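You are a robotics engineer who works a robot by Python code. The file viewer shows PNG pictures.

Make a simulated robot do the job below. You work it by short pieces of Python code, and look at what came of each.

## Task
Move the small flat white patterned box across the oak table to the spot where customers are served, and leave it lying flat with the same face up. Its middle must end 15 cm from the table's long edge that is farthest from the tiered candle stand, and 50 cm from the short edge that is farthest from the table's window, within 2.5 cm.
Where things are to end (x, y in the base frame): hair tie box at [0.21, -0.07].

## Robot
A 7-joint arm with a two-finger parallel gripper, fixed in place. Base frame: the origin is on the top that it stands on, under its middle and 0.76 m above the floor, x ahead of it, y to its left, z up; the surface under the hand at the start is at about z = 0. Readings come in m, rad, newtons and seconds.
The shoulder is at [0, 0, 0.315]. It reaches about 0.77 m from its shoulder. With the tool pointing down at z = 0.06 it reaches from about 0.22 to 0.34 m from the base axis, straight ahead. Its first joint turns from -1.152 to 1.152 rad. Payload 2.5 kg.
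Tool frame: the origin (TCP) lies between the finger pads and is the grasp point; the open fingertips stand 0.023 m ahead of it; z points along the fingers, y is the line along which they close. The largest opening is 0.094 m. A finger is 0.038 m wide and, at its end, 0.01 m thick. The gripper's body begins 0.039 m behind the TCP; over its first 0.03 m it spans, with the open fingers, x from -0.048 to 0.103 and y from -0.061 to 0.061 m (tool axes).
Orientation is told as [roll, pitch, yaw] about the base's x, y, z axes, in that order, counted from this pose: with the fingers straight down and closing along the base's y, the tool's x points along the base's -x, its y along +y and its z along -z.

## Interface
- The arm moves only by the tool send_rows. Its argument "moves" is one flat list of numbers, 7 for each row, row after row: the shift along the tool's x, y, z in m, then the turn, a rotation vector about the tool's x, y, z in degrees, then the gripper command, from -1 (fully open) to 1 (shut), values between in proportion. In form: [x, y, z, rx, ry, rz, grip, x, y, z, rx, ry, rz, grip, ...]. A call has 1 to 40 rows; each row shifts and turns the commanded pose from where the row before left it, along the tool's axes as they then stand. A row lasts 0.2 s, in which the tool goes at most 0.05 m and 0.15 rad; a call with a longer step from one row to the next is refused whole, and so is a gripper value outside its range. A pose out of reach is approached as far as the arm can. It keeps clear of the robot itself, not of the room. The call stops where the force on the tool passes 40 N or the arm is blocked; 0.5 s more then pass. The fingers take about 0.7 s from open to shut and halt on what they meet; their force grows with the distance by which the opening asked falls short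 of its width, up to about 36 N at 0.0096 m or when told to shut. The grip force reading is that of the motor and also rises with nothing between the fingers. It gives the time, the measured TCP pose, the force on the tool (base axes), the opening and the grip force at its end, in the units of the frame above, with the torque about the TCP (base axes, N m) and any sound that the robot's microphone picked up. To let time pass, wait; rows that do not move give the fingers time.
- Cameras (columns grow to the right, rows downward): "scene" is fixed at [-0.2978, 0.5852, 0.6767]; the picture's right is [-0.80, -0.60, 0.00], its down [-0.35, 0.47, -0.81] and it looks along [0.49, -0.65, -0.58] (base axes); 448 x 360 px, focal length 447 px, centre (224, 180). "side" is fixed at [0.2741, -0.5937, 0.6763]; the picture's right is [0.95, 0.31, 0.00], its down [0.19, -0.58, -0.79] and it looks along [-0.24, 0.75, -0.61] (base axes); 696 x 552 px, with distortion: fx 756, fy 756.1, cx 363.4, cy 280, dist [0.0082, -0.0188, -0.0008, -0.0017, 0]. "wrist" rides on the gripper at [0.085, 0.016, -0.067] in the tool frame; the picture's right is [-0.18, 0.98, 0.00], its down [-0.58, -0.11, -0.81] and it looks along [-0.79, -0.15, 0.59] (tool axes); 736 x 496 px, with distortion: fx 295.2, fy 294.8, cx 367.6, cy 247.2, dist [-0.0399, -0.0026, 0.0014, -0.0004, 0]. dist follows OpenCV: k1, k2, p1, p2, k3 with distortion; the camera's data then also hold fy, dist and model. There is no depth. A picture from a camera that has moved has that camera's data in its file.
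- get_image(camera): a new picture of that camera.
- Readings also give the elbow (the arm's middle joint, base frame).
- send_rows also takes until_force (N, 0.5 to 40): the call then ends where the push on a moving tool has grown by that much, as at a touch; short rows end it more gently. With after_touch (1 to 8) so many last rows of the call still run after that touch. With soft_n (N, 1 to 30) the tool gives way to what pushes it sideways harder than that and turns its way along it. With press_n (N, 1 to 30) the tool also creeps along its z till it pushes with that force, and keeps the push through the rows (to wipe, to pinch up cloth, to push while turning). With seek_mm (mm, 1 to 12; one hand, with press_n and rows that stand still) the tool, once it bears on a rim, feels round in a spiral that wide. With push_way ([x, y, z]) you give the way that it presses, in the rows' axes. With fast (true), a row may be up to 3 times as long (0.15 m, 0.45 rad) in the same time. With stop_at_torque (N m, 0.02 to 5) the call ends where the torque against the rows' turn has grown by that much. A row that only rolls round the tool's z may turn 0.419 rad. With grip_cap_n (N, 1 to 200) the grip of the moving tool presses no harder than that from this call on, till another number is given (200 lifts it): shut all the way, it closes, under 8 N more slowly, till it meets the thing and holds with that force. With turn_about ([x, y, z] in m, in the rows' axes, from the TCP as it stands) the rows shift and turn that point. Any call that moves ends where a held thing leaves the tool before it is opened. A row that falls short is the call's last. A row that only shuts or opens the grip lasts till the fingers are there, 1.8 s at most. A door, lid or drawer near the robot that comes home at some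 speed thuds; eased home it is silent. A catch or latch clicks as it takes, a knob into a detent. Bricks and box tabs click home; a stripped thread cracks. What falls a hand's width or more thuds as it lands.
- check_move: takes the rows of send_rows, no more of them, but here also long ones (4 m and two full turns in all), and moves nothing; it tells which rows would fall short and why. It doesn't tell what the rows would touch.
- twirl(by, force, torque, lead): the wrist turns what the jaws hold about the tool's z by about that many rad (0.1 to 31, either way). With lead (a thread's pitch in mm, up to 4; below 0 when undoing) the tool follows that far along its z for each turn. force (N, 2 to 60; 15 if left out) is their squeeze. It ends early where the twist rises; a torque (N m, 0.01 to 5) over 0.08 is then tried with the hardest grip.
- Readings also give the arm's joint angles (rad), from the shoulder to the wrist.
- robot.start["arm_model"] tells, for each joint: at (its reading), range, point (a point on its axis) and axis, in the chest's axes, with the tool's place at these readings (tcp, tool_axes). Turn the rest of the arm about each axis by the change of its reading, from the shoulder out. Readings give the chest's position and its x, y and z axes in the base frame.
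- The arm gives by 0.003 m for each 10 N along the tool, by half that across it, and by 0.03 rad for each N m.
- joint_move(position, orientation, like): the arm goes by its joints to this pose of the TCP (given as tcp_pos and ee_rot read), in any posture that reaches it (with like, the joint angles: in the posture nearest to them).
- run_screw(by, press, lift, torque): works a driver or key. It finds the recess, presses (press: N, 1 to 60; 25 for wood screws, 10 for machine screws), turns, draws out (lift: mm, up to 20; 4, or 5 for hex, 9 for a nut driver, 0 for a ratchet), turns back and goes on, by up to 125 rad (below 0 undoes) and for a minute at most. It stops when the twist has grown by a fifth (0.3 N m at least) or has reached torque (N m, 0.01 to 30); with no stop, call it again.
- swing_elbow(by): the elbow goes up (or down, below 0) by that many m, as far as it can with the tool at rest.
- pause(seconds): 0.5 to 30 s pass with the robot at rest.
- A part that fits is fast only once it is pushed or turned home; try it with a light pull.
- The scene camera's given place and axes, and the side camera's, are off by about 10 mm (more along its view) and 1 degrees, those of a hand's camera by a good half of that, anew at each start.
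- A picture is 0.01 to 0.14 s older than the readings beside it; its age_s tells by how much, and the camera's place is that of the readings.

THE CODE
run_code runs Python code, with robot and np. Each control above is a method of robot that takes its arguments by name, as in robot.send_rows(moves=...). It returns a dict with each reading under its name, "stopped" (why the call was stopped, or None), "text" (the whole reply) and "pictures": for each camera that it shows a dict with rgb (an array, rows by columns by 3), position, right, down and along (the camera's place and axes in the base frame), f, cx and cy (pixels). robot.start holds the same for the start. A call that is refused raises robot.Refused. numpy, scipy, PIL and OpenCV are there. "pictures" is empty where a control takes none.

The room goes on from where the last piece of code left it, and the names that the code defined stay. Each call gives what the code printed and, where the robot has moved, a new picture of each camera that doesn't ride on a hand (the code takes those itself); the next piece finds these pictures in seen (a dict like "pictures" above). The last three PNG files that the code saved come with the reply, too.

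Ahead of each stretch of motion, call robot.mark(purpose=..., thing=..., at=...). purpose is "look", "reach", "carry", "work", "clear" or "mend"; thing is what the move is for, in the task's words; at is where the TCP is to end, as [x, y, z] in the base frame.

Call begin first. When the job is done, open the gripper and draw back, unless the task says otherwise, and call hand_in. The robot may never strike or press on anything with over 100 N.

Request:
begin()

```text
The code runs in /workdir/runs/start0.
t: 0.0
tcp_pos: [0.4244, 0.0894, 0.2386]
ee_rot: [-0.001, 0.0, 0.0]
ft_force: [1.0, -0.3, 0.2]
wrist_torque: [0.01, -0.01, -0.01]
gripper_width: 0.0941
grip_force: 0.0
joint angles: [-0.248, 0.527, -0.052, 1.663, 0.031, 0.953, 0.183]
elbow: [0.1691, 0.0422, 0.5622]
chest position: [-0.0006, 0.0005, 0.3144]
chest axes: [[1.0, 0.0, 0.0], [0.0, 1.0, 0.0], [0.0, 0.0, 1.0]]
at 0 s; pictures: scene, side
```

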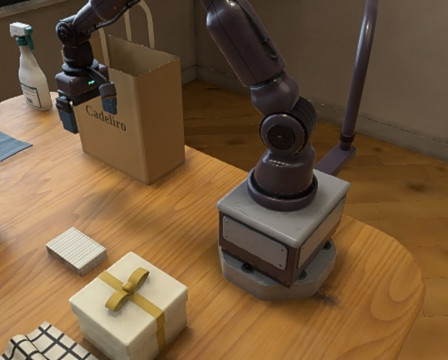

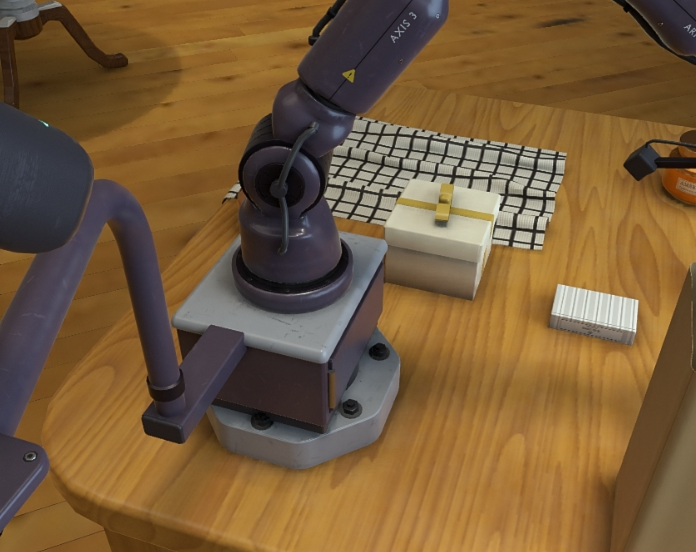

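```python
from PIL import Image
import cv2
print(robot.start.keys())
print(robot.start['arm_model'])
P={}
for c in ['scene','side','wrist']:
    r=robot.get_image(camera=c)
    p=r['pictures'][c]
    P[c]=p
    print(c,{k:v for k,v in p.items() if k!='rgb'})
    im=Image.fromarray(p['rgb'])
    s=2 if c!='scene' else 3
    im.resize((im.width*s,im.height*s),Image.LANCZOS).save(f'{c}0.png')
```

```text
dict_keys(['stopped', 'text', 't', 'tcp_pos', 'ee_rot', 'ft_force', 'wrist_torque', 'gripper_width', 'grip_force', 'joint angles', 'elbow', 'chest position', 'chest axes', 'pictures', 'arm_model'])
{'at': [-0.24714, 0.52657, -0.05201, 1.6626, 0.03194, 0.95347, 0.18361], 'range': [[-1.11701, 1.11701], [-1.46608, 2.05949], [-2.56563, 2.56563], [0.03491, 2.56563], [-2.86234, 2.86234], [-2.00713, 2.00713], [-3.00197, 3.00197]], 'point': [[0.0, 0.0, -0.115], [0.0, 0.0, 0.0], [0.0439, 0.0111, 0.0778], [0.1694, 0.0413, 0.2457], [0.2618, 0.0593, 0.2124], [0.4253, 0.0897, 0.0943], [0.4253, 0.0897, 0.0303]], 'axis': [[0.0, 0.0, -1.0], [-0.2447, 0.9696, 0.0], [0.4872, 0.123, 0.8646], [-0.2007, 0.9793, -0.0261], [0.8017, 0.1489, -0.5789], [-0.1826, 0.9832, -0.0001], [0.0, -0.0001, -1.0]], 'slides': [False, False, False, False, False, False, False], 'tcp': [0.4253, 0.0897, -0.0767], 'tool_axes': [[-1.0, 0.0, 0.0], [0.0, 1.0, -0.0001], [0.0, -0.0001, -1.0]]}
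scene {'position': array([-0.2978,  0.5852,  0.6767]), 'right': array([-0.7982, -0.6024,  0.    ]), 'down': array([-0.3522,  0.4667, -0.8113]), 'along': array([ 0.4887, -0.6476, -0.5847]), 'f': 446.8, 'cx': 224.0, 'cy': 180.0, 'age_s': 0.07}
side {'position': array([ 0.2741, -0.5937,  0.6763]), 'right': array([0.951 , 0.3093, 0.    ]), 'down': array([ 0.1902, -0.5847, -0.7886]), 'along': array([-0.2439,  0.75  , -0.6149]), 'f': 756.0, 'cx': 363.4, 'cy': 280.0, 'fy': 756.1, 'dist': array([ 0.0082, -0.0188, -0.0008, -0.0017,  0.    ]), 'model': 'radial', 'age_s': 0.091}
wrist {'position': array([0.3424, 0.1052, 0.3042]), 'right': array([ 1.833e-01,  9.830e-01, -2.000e-04]), 'down': array([ 0.582 , -0.1084,  0.8059]), 'along': array([ 0.7922, -0.1479, -0.5921]), 'f': 295.2, 'cx': 367.6, 'cy': 247.2, 'fy': 294.8, 'dist': array([-0.0399, -0.0026,  0.0014, -0.0004,  0.    ]), 'model': 'radial', 'age_s': 0.023}
at 0 s; pictures: scene0.png, side0.png, wrist0.png
```

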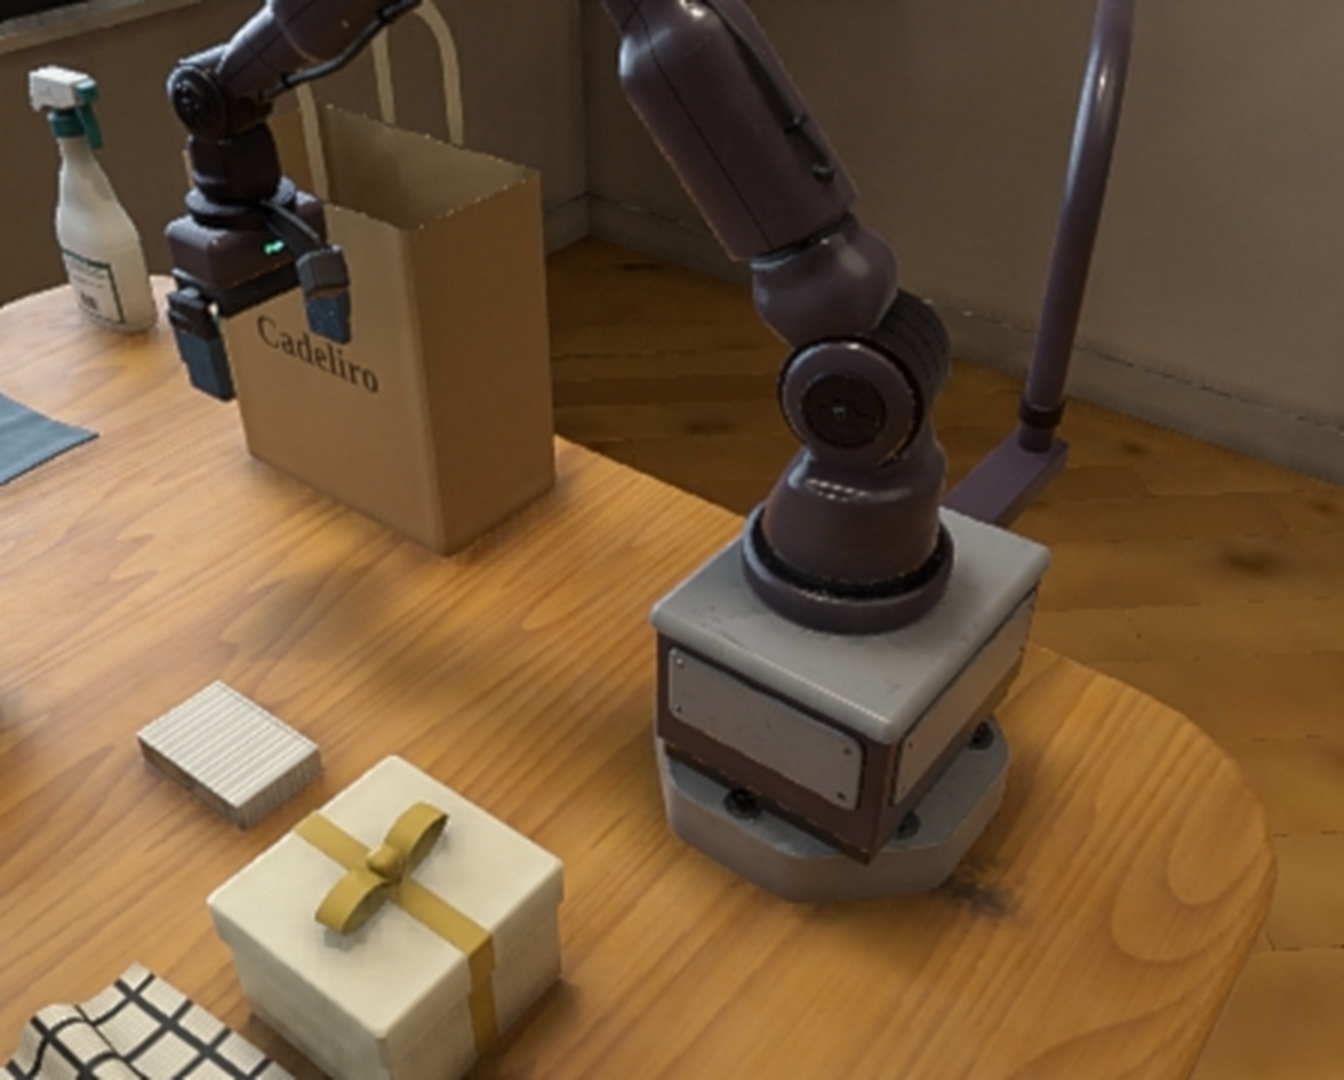

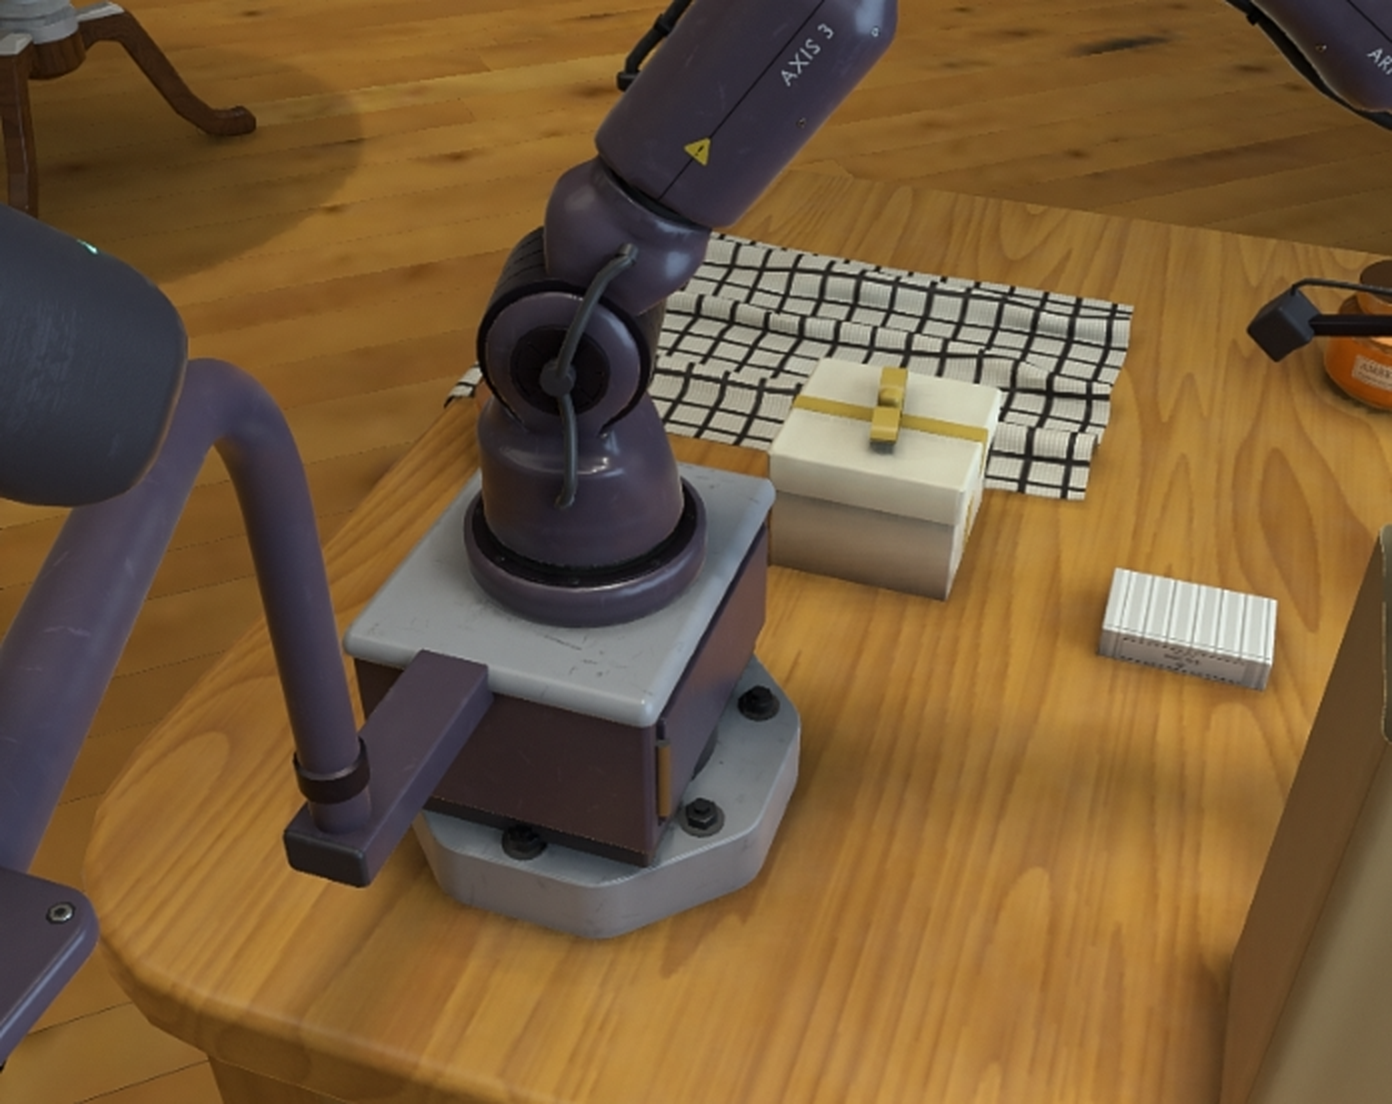

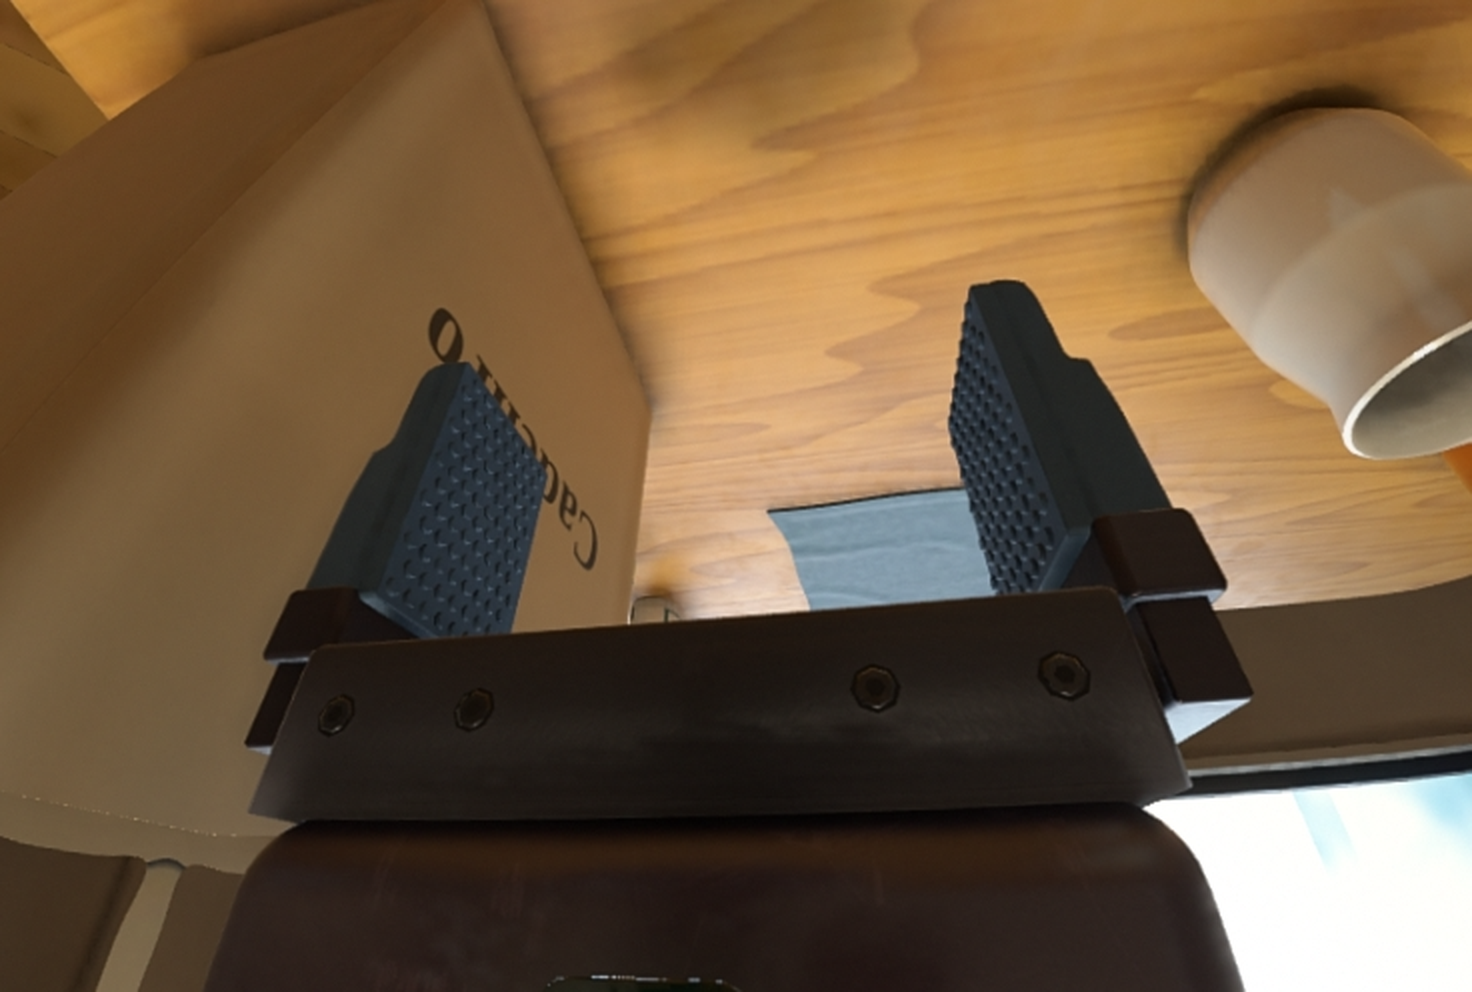

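```python
def crop(p,x0,y0,x1,y1,s,name,grid=10):
    from PIL import ImageDraw
    im=Image.fromarray(p['rgb'][y0:y1,x0:x1]).resize(((x1-x0)*s,(y1-y0)*s),Image.BICUBIC)
    d=ImageDraw.Draw(im)
    for x in range((x0//grid+1)*grid,x1,grid):
        X=(x-x0+.5)*s; d.line([X,0,X,8],fill=(255,0,0)); d.text((X+2,8),str(x),fill=(255,0,0))
    for y in range((y0//grid+1)*grid,y1,grid):
        Y=(y-y0+.5)*s; d.line([0,Y,8,Y],fill=(255,0,0)); d.text((10,Y-5),str(y),fill=(255,0,0))
    im.save(name)
crop(P['scene'],35,215,120,290,12,'a.png')
crop(P['side'],535,270,655,360,10,'b.png')
def ray(p,u,v):
    K=np.array([[p['f'],0,p['cx']],[0,p.get('fy',p['f']),p['cy']],[0,0,1]])
    d=np.array(p.get('dist',np.zeros(5)),float)
    x,y=cv2.undistortPoints(np.array([[[u,v]]],float),K,d)[0,0]
    r=x*np.array(p['right'])+y*np.array(p['down'])+np.array(p['along'])
    return np.array(p['position']),r/np.linalg.norm(r)
def onz(p,u,v,z=0):
    o,r=ray(p,u,v); return o+r*(z-o[2])/r[2]
def proj(p,X):
    K=np.array([[p['f'],0,p['cx']],[0,p.get('fy',p['f']),p['cy']],[0,0,1]])
    d=np.array(p.get('dist',np.zeros(5)),float)
    R=np.array([p['right'],p['down'],p['along']])
    c=(np.atleast_2d(X)-p['position'])@R.T
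    return cv2.projectPoints(c,np.zeros(3),np.zeros(3),K,d)[0][:,0]
def tri(obs):
    A=np.zeros((3,3));b=np.zeros(3)
    rs=[ray(*o) for o in obs]
    for o,r in rs:
        M=np.eye(3)-np.outer(r,r);A+=M;b+=M@o
    X=np.linalg.solve(A,b)
    return X,[np.linalg.norm(np.cross(X-o,r)) for o,r in rs]
```

```text
at 0 s; pictures: a.png, b.png
```

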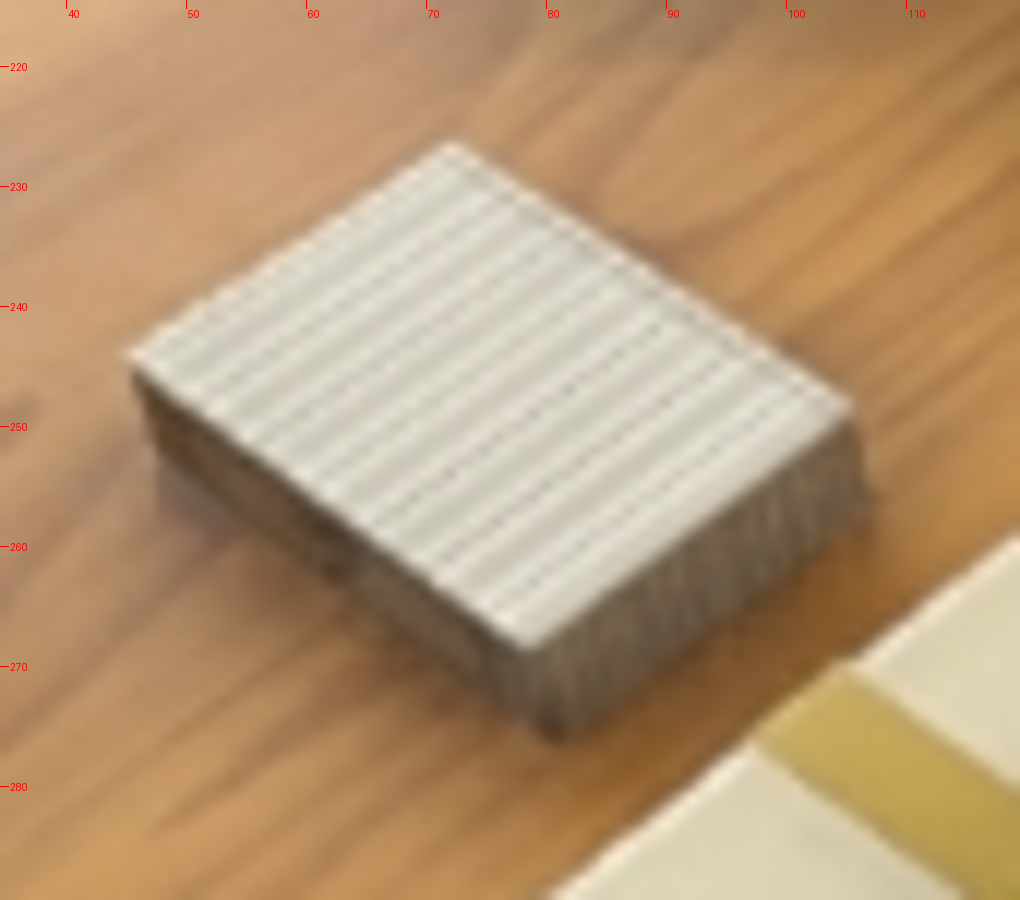

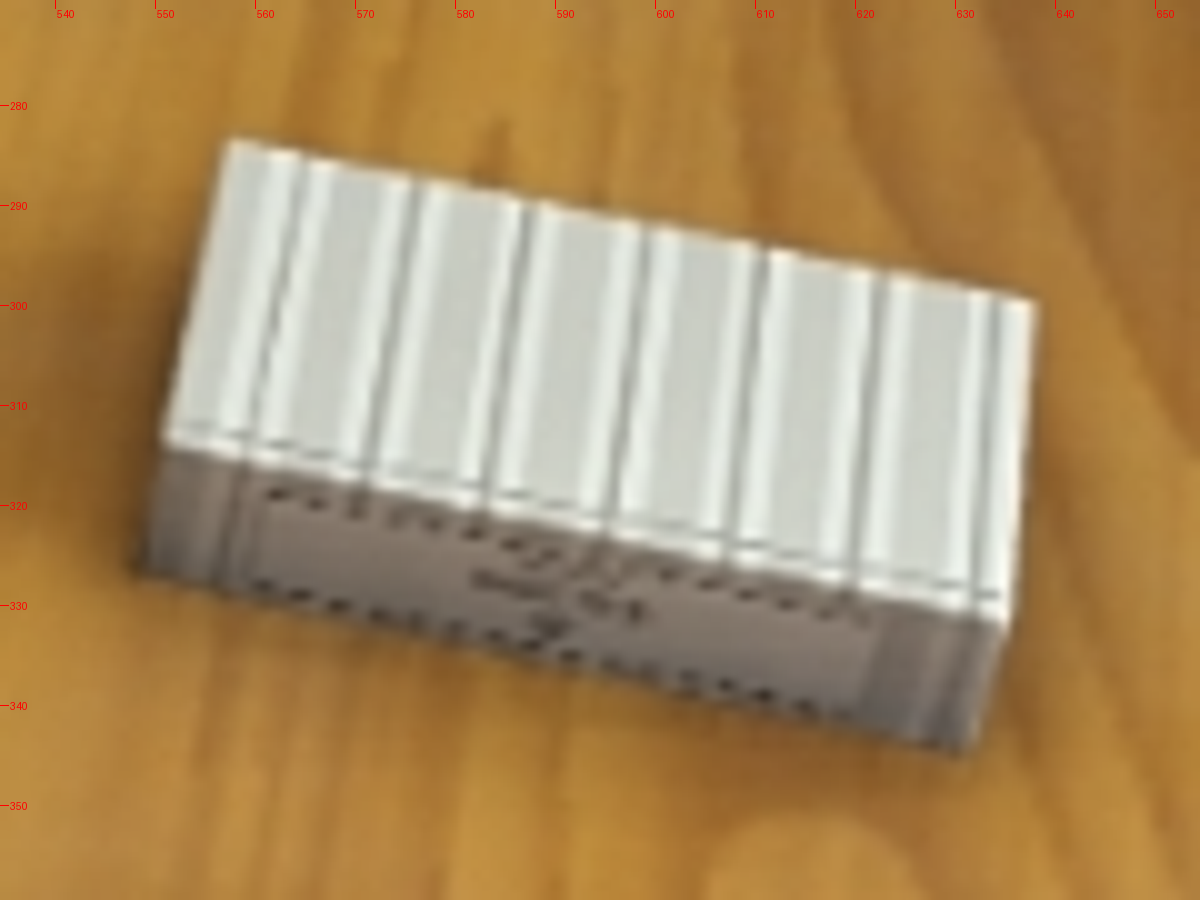

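```python
np.set_printoptions(precision=4,suppress=True)
sc=lambda X,Y:(35+X/12-.5,215+Y/12-.5)
sd=lambda X,Y:(535+X/10-.5,270+Y/10-.5)
C={'+-':(sc(452,139),sd(1008,625)),'++':(sc(124,354),sd(1037,300)),'-+':(sc(527,652),sd(230,137)),'--':(sc(856,405),sd(162,440))}
for k,(a,b) in C.items():
    print(k,tri([(P['scene'],*a),(P['side'],*b)]), onz(P['scene'],*a,.025),onz(P['side'],*b,.025))
print('bottom side',onz(P['side'],*sd(140,572)),onz(P['side'],*sd(972,755)))
print('bottom scene',onz(P['scene'],*sc(160,455)),onz(P['scene'],*sc(553,745)),onz(P['scene'],*sc(872,505)))
print('bag base',[onz(P['scene'],x/3,y/3) for x,y in [(250,455),(445,555),(555,485)]])
print('bag base side',onz(P['side'],1228/2,990/2))
for z in [.25,.28,.3,.32]:
    print(z,[onz(P['scene'],x/3,y/3,z) for x,y in [(412,230),(540,172),(328,105)]],onz(P['side'],1384/2,527/2,z))
print('gift')
for a,b in [((393,755),(965,490)),((208,900),(1003,388)),((385,1030),(822,357)),((563,862),(770,452))]:
    print(tri([(P['scene'],a[0]/3,a[1]/3),(P['side'],b[0]/2,b[1]/2)]))
print('base top')
for a,b in [((652,610),(775,485)),((1052,550),(345,637))]:
    print(tri([(P['scene'],a[0]/3,a[1]/3),(P['side'],b[0]/2,b[1]/2)]))
print('plate',[onz(P['side'],x/2,y/2) for x,y in [(440,895),(595,938),(755,882),(798,775)]])
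print('table edge',[onz(P['scene'],x/3,y/3) for x,y in [(560,437),(740,515),(1040,648),(1275,880),(1195,1075)]])
print('table edge',[onz(P['side'],x/2,y/2) for x,y in [(400,1085),(200,1015),(100,810),(440,420),(850,175),(1350,255)]])
print('vase',onz(P['wrist'],1190/2,220/2),onz(P['wrist'],1320/2,105/2))
print('bag wrist',onz(P['wrist'],650/2,410/2),onz(P['wrist'],485/2,0/2))
print(proj(P['side'],[.21,-.07,0]),proj(P['scene'],[.21,-.07,0]))
```

```text
+- (array([0.3883, 0.2046, 0.0328]), [np.float64(0.00821016015864035), np.float64(0.008210160158640453)]) [0.4078 0.2003 0.025 ] [0.3828 0.2054 0.025 ]
++ (array([0.3886, 0.2731, 0.0329]), [np.float64(0.0074321370619583075), np.float64(0.007432137061958346)]) [0.4073 0.2698 0.025 ] [0.3839 0.275  0.025 ]
-+ (array([0.2805, 0.2746, 0.0323]), [np.float64(0.006514252988197656), np.float64(0.0065142529881977345)]) [0.2952 0.272  0.025 ] [0.2755 0.2774 0.025 ]
-- (array([0.2801, 0.2058, 0.0332]), [np.float64(0.007164014113513571), np.float64(0.007164014113513506)]) [0.2963 0.2017 0.025 ] [0.2745 0.2088 0.025 ]
bottom side [0.275 0.211 0.   ] [0.3834 0.2081 0.    ]
bottom scene [0.4074 0.2692 0.    ] [0.2976 0.2706 0.    ] [0.2978 0.2018 0.    ]
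bag base [array([ 0.6696, -0.0335,  0.    ]), array([ 0.4087, -0.0306,  0.    ]), array([ 0.4052, -0.1685,  0.    ])]
bag base side [ 0.3756 -0.0408  0.    ]
0.25 [array([ 0.4813, -0.1012,  0.25  ]), array([ 0.485 , -0.2593,  0.25  ]), array([ 0.7747, -0.2704,  0.25  ])] [0.3924 0.0462 0.25  ]
0.28 [array([ 0.4265, -0.0529,  0.28  ]), array([ 0.4299, -0.2   ,  0.28  ]), array([ 0.6993, -0.2102,  0.28  ])] [0.3841 0.0011 0.28  ]
0.3 [array([ 0.39  , -0.0207,  0.3   ]), array([ 0.3932, -0.1604,  0.3   ]), array([ 0.649 , -0.1701,  0.3   ])] [ 0.3785 -0.0289  0.3   ]
0.32 [array([0.3535, 0.0114, 0.32  ]), array([ 0.3565, -0.1208,  0.32  ]), array([ 0.5988, -0.13  ,  0.32  ])] [ 0.373  -0.0589  0.32  ]
gift
(array([0.1758, 0.2267, 0.1048]), [np.float64(0.004405061811765674), np.float64(0.0044050618117658135)])
(array([0.1764, 0.3609, 0.1044]), [np.float64(0.0032144702135469333), np.float64(0.0032144702135469736)])
(array([0.042 , 0.359 , 0.1064]), [np.float64(0.0035235092616236977), np.float64(0.0035235092616238855)])
(array([0.0418, 0.2276, 0.1054]), [np.float64(0.003995426710779745), np.float64(0.003995426710779744)])
base top
(array([0.0832, 0.0943, 0.1762]), [np.float64(0.003646316945746083), np.float64(0.0036463169457460792)])
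(array([-0.0819, -0.1048,  0.1786]), [np.float64(0.004003698388885604), np.float64(0.004003698388885576)])
plate [array([-0.053 , -0.1123,  0.    ]), array([ 0.0416, -0.1132,  0.    ]), array([ 0.1138, -0.0484,  0.    ]), array([0.1141, 0.0401, 0.    ])]
table edge [array([ 0.4568, -0.235 ,  0.    ]), array([ 0.2425, -0.2309,  0.    ]), array([-0.0467, -0.2219,  0.    ]), array([-0.2633, -0.0998,  0.    ]), array([-0.2705,  0.0665,  0.    ])]
table edge [array([-0.0174, -0.228 ,  0.    ]), array([-0.1365, -0.2232,  0.    ]), array([-0.2756, -0.1167,  0.    ]), array([-0.2769,  0.3365,  0.    ]), array([-0.0764,  0.9146,  0.    ]), array([0.4375, 0.8829, 0.    ])]
vase [0.5455 0.3196 0.    ] [0.4908 0.3612 0.    ]
bag wrist [ 0.6356 -0.0128  0.    ] [ 0.3893 -0.009   0.    ]
[[455.9218 477.0505]] [[219.552  206.9291]]
at 0 s; pictures: none, as the robot has not moved
```

```python
from scipy.spatial.transform import Rotation as Rot
R0=np.diag([-1.,1,-1])
def Rm(rpy): return Rot.from_euler('xyz',rpy).as_matrix()@R0
def rows(p0,r0,poses):
    out=[];p=np.array(p0,float);R=Rm(r0)
    for q,rpy,g in poses:
        q=np.array(q,float);Q=Rm(rpy)
        out+=list(R.T@(q-p))+list(np.degrees(Rot.from_matrix(R.T@Q).as_rotvec()))+[g]
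        p,R=q,Q
    return [float(x) for x in out]
S=robot.start
for yaw,gx in [(0,.21),(0,.22),(0,.23),(-.32,.21),(.4,.21),(.8,.21),(-.8,.21)]:
    pl=[([.335,.24,.09],[0,0,0],-1),([.335,.24,.028],[0,0,0],-1),([.335,.24,.09],[0,0,0],-.4),([.25,.08,.09],[0,0,yaw/2],-.4),([gx,-.07,.09],[0,0,yaw],-.4),([gx,-.07,.028],[0,0,yaw],-.4),([gx,-.07,.028],[0,0,yaw],-1),([gx,-.07,.15],[0,0,yaw],-1)]
    r=robot.check_move(moves=rows(S['tcp_pos'],S['ee_rot'],pl))
    print(yaw,gx,r['text'])
```

```text
0 0.21 every row is in reach
0 0.22 every row is in reach
0 0.23 every row is in reach
-0.32 0.21 every row is in reach
0.4 0.21 every row is in reach
0.8 0.21 every row is in reach
-0.8 0.21 every row is in reach
at 0 s; pictures: scene, side
```

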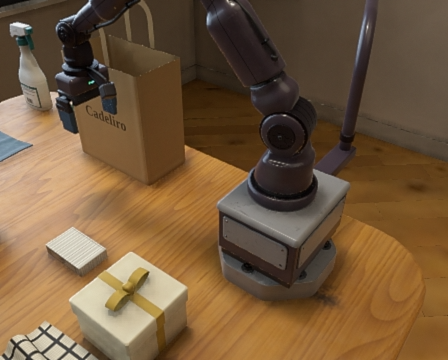

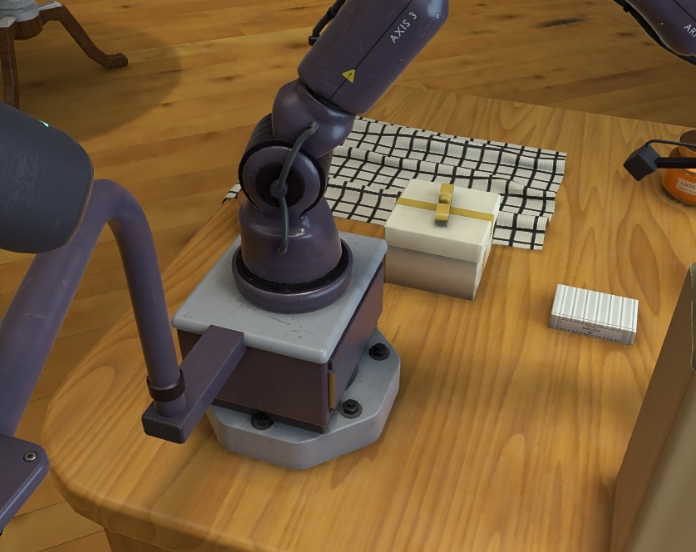

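```python
from math import comb
def bez(ctrl,n):
    ctrl=np.array(ctrl,float);k=len(ctrl)-1
    t=np.linspace(0,1,400)[:,None]
    c=sum(comb(k,i)*t**i*(1-t)**(k-i)*ctrl[i] for i in range(k+1))
    s=np.r_[0,np.cumsum(np.linalg.norm(np.diff(c,axis=0),axis=1))];s/=s[-1]
    u=np.linspace(0,1,n+1)[1:];u=(1-np.cos(np.pi*u))/2
    return np.array([np.interp(u,s,c[:,i]) for i in range(3)]).T,u
pre=np.array([.335,.241,.082])
pts,u=bez([S['tcp_pos'],[.37,.18,.225],[.335,.241,.17],pre],10)
r0=np.array(S['ee_rot']);r1=np.array([0,0,-.015])
mv=rows(S['tcp_pos'],r0,[(p,r0+(r1-r0)*a,-1) for p,a in zip(pts,u)])
print(np.linalg.norm(np.reshape(mv,(-1,7))[:,:3],axis=1))
robot.mark(purpose='reach',thing='small flat white patterned box',at=[.338,.241,.028])
r=robot.send_rows(moves=mv);print(r['text'])
W=robot.get_image(camera='wrist')['pictures']['wrist']
Image.fromarray(W['rgb']).resize((1472,992),Image.LANCZOS).save('w.png')
```

```text
[0.0064 0.0184 0.0287 0.0362 0.0401 0.04   0.0361 0.0287 0.0184 0.0064]
t: 2.5
tcp_pos: [0.3363, 0.242, 0.0818]
ee_rot: [0.001, 0.001, -0.013]
ft_force: [-0.2, 0.0, -0.3]
wrist_torque: [0.0, -0.02, 0.0]
gripper_width: 0.0941
grip_force: 0.0
joint angles: [-0.632, 0.826, -0.009, 1.789, 0.012, 0.527, 0.63]
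elbow: [0.1907, 0.1403, 0.4981]
joints allow a turn about the tool's z of: [2.967, -4.538]
chest position: [-0.0006, 0.0005, 0.3144]
chest axes: [[1.0, 0.0, 0.0], [0.0, 1.0, 0.0], [0.0, 0.0, 1.0]]
at 2 s; pictures: scene, side, w.png
```

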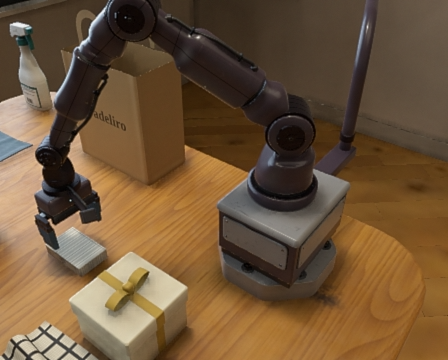

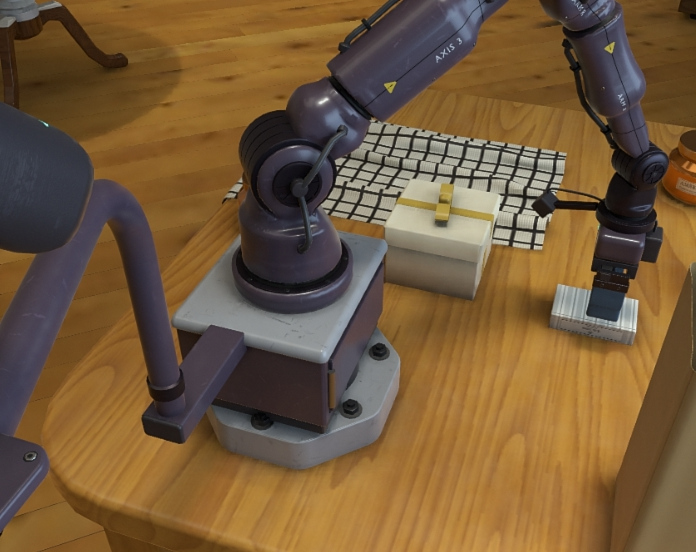

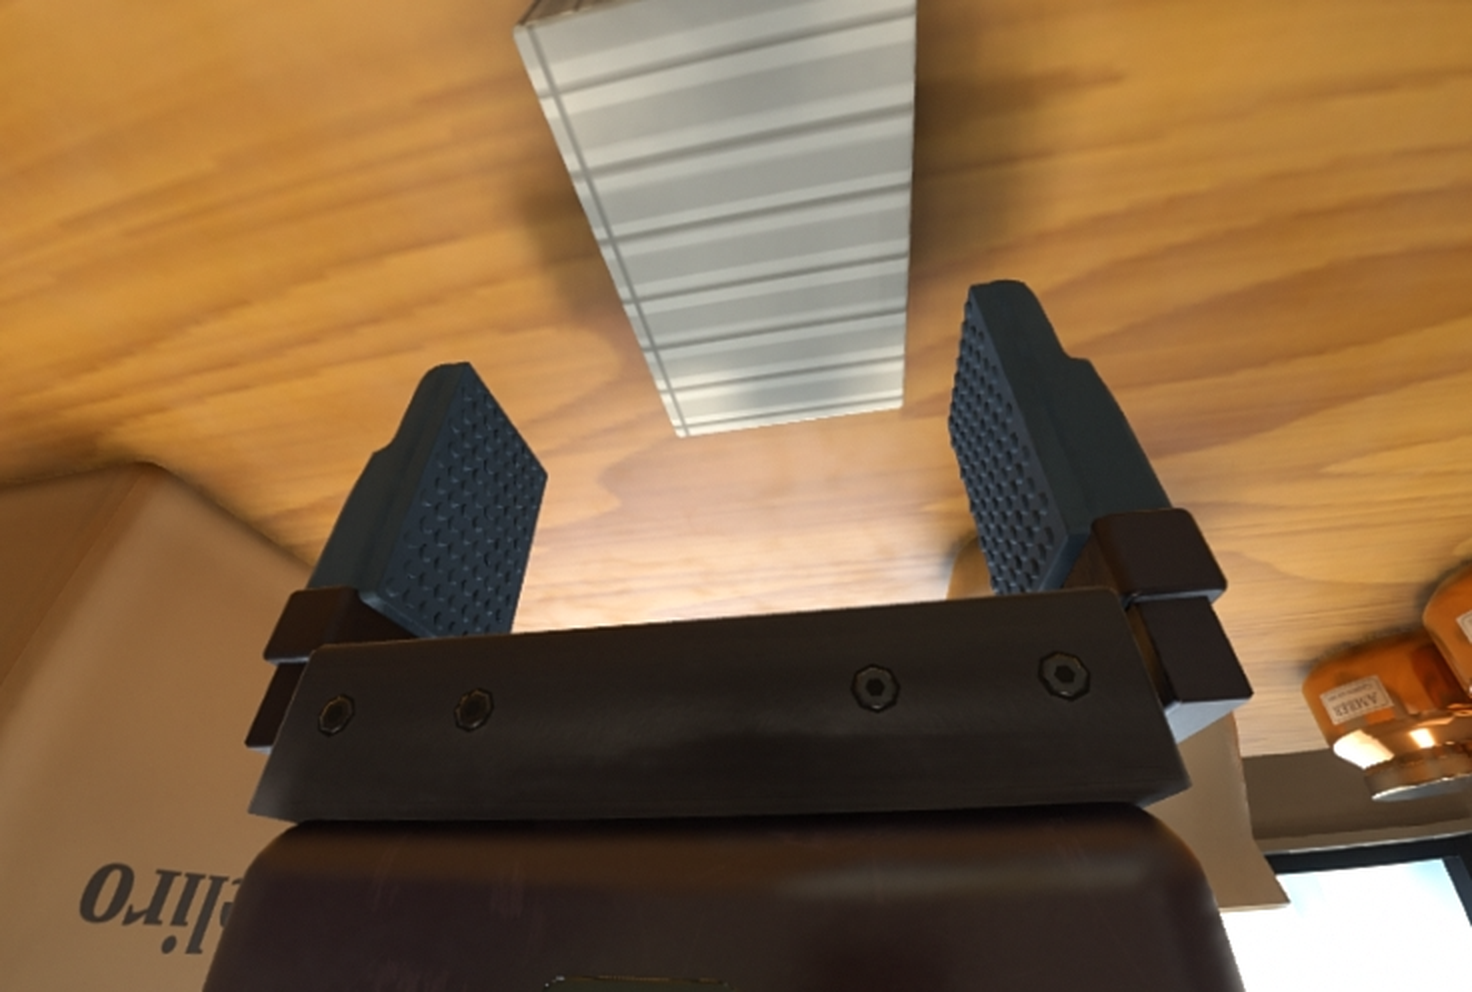

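```python
w2=lambda X,Y:(X/2-.5,Y/2-.5)
for z in [.022,.027,.032]:
    q=[onz(W,*w2(*a),z) for a in [(513,30),(679,437),(902,407),(916,2)]]
    print(z,q,np.linalg.norm(q[0]-q[1]),np.linalg.norm(q[2]-q[1]))
zt=r['tcp_pos'][2]-.023
f=[onz(W,*w2(*a),zt) for a in [(469,362),(548,475),(971,286),(948,420)]]
print('tips',np.array(f)-r['tcp_pos'])
T=np.array(r['tcp_pos']);R=Rm(r['ee_rot'])
tips=np.array([T+R@np.array([x,y,.023]) for x in (-.019,.019) for y in (-.057,-.047,.047,.057)])
print(proj(seen['side'],tips));print(proj(seen['scene'],tips))
crop(seen['side'],525,180,675,360,6,'b.png')
crop(seen['scene'],20,170,120,290,9,'a.png')
```

```text
0.022 [array([0.2763, 0.2139, 0.022 ]), array([0.3863, 0.2131, 0.022 ]), array([0.3864, 0.2824, 0.022 ]), array([0.2863, 0.2834, 0.022 ])] 0.11001533650274242 0.0693104692735834
0.027 [array([0.2754, 0.2157, 0.027 ]), array([0.381, 0.215, 0.027]), array([0.3811, 0.2815, 0.027 ]), array([0.285 , 0.2824, 0.027 ])] 0.10563574508145494 0.06655129454135479
0.032 [array([0.2744, 0.2175, 0.032 ]), array([0.3757, 0.2168, 0.032 ]), array([0.3758, 0.2806, 0.032 ]), array([0.2836, 0.2815, 0.032 ])] 0.1012561536601674 0.06379211980912612
tips [[-0.0188 -0.0498 -0.023 ]
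 [ 0.0177 -0.0506 -0.023 ]
 [-0.0171  0.0448 -0.023 ]
 [ 0.0169  0.0436 -0.023 ]]
[[617.2114 317.6685]
 [617.7761 312.7426]
 [622.6807 269.9507]
 [623.163  265.7411]
 [586.1825 311.3256]
 [586.9822 306.4979]
 [593.9343 264.5277]
 [594.6186 260.3958]]
[[ 91.0777 220.3008]
 [ 87.2292 222.7869]
 [ 48.2866 247.9438]
 [ 43.8246 250.8262]
 [102.9235 227.7212]
 [ 99.0785 230.3108]
 [ 60.1106 256.5565]
 [ 55.6385 259.5685]]
at 2 s; pictures: b.png, a.png
```

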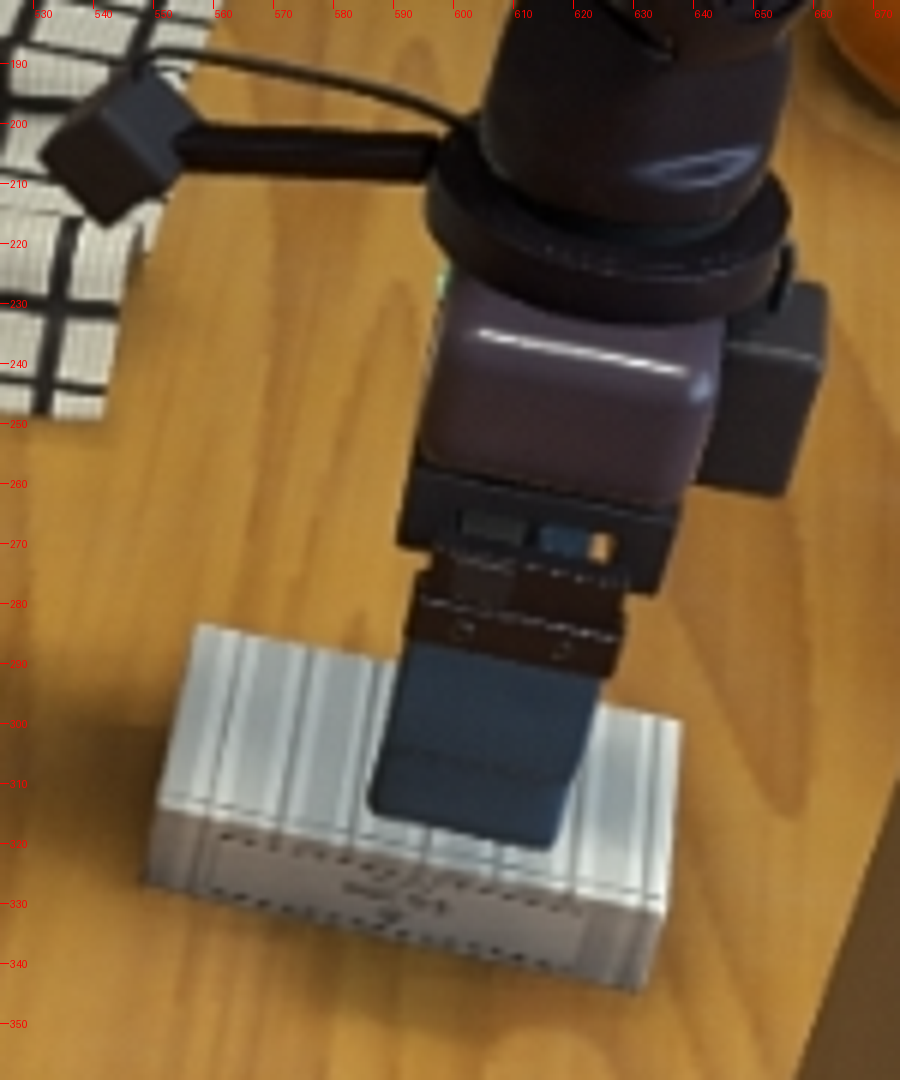

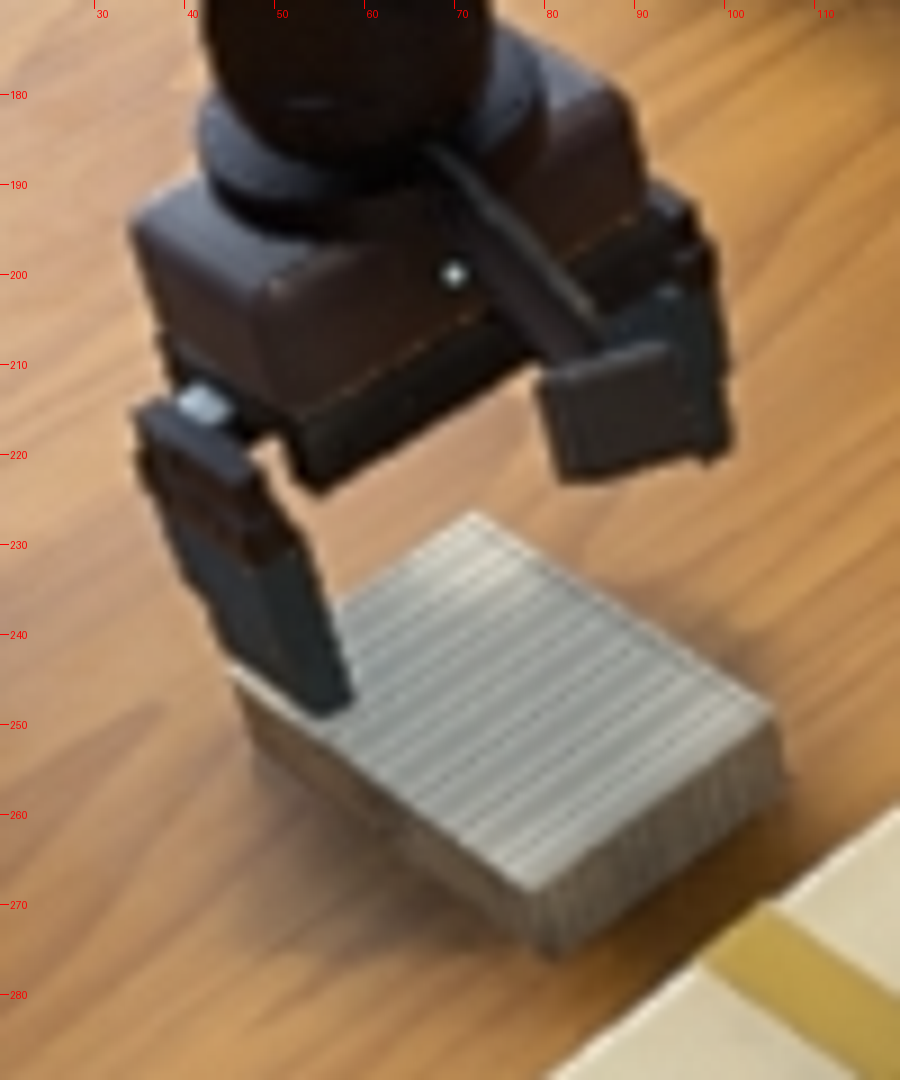

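```python
g=np.array([.337,.250,.029]);rg=np.array([0,0,-.010])
p0=np.array(r['tcp_pos']);r0=np.array(r['ee_rot'])
pts,u=bez([p0,[.337,.250,.068],[.337,.250,.06],g],5)
mv=rows(p0,r0,[(p,r0+(rg-r0)*a,-1) for p,a in zip(pts,u)])+[0,0,0,0,0,0,-1]+[0,0,0,0,0,0,1]
robot.mark(purpose='reach',thing='small flat white patterned box',at=[float(x) for x in g])
r=robot.send_rows(moves=mv,grip_cap_n=13);print(r['text'])
W=robot.get_image(camera='wrist')['pictures']['wrist']
Image.fromarray(W['rgb']).resize((1472,992),Image.LANCZOS).save('w.png')
crop(seen['side'],515,200,665,370,6,'b.png')
```

```text
t: 6.2
tcp_pos: [0.3375, 0.2493, 0.0292]
ee_rot: [-0.002, 0.0, -0.009]
ft_force: [0.6, 0.3, 0.0]
mean force: [-0.07, 0.0, -0.02]
wrist_torque: [0.05, -0.01, 0.03]
gripper_width: 0.069
grip_force: 10.4
joint angles: [-0.646, 0.983, -0.009, 1.712, 0.014, 0.449, 0.637]
elbow: [0.2145, 0.1593, 0.4588]
joints allow a turn about the tool's z of: [2.967, -4.538]
chest position: [-0.0006, 0.0005, 0.3144]
chest axes: [[1.0, 0.0, 0.0], [0.0, 1.0, 0.0], [0.0, 0.0, 1.0]]
at 6 s; pictures: scene, side, w.png, b.png
```

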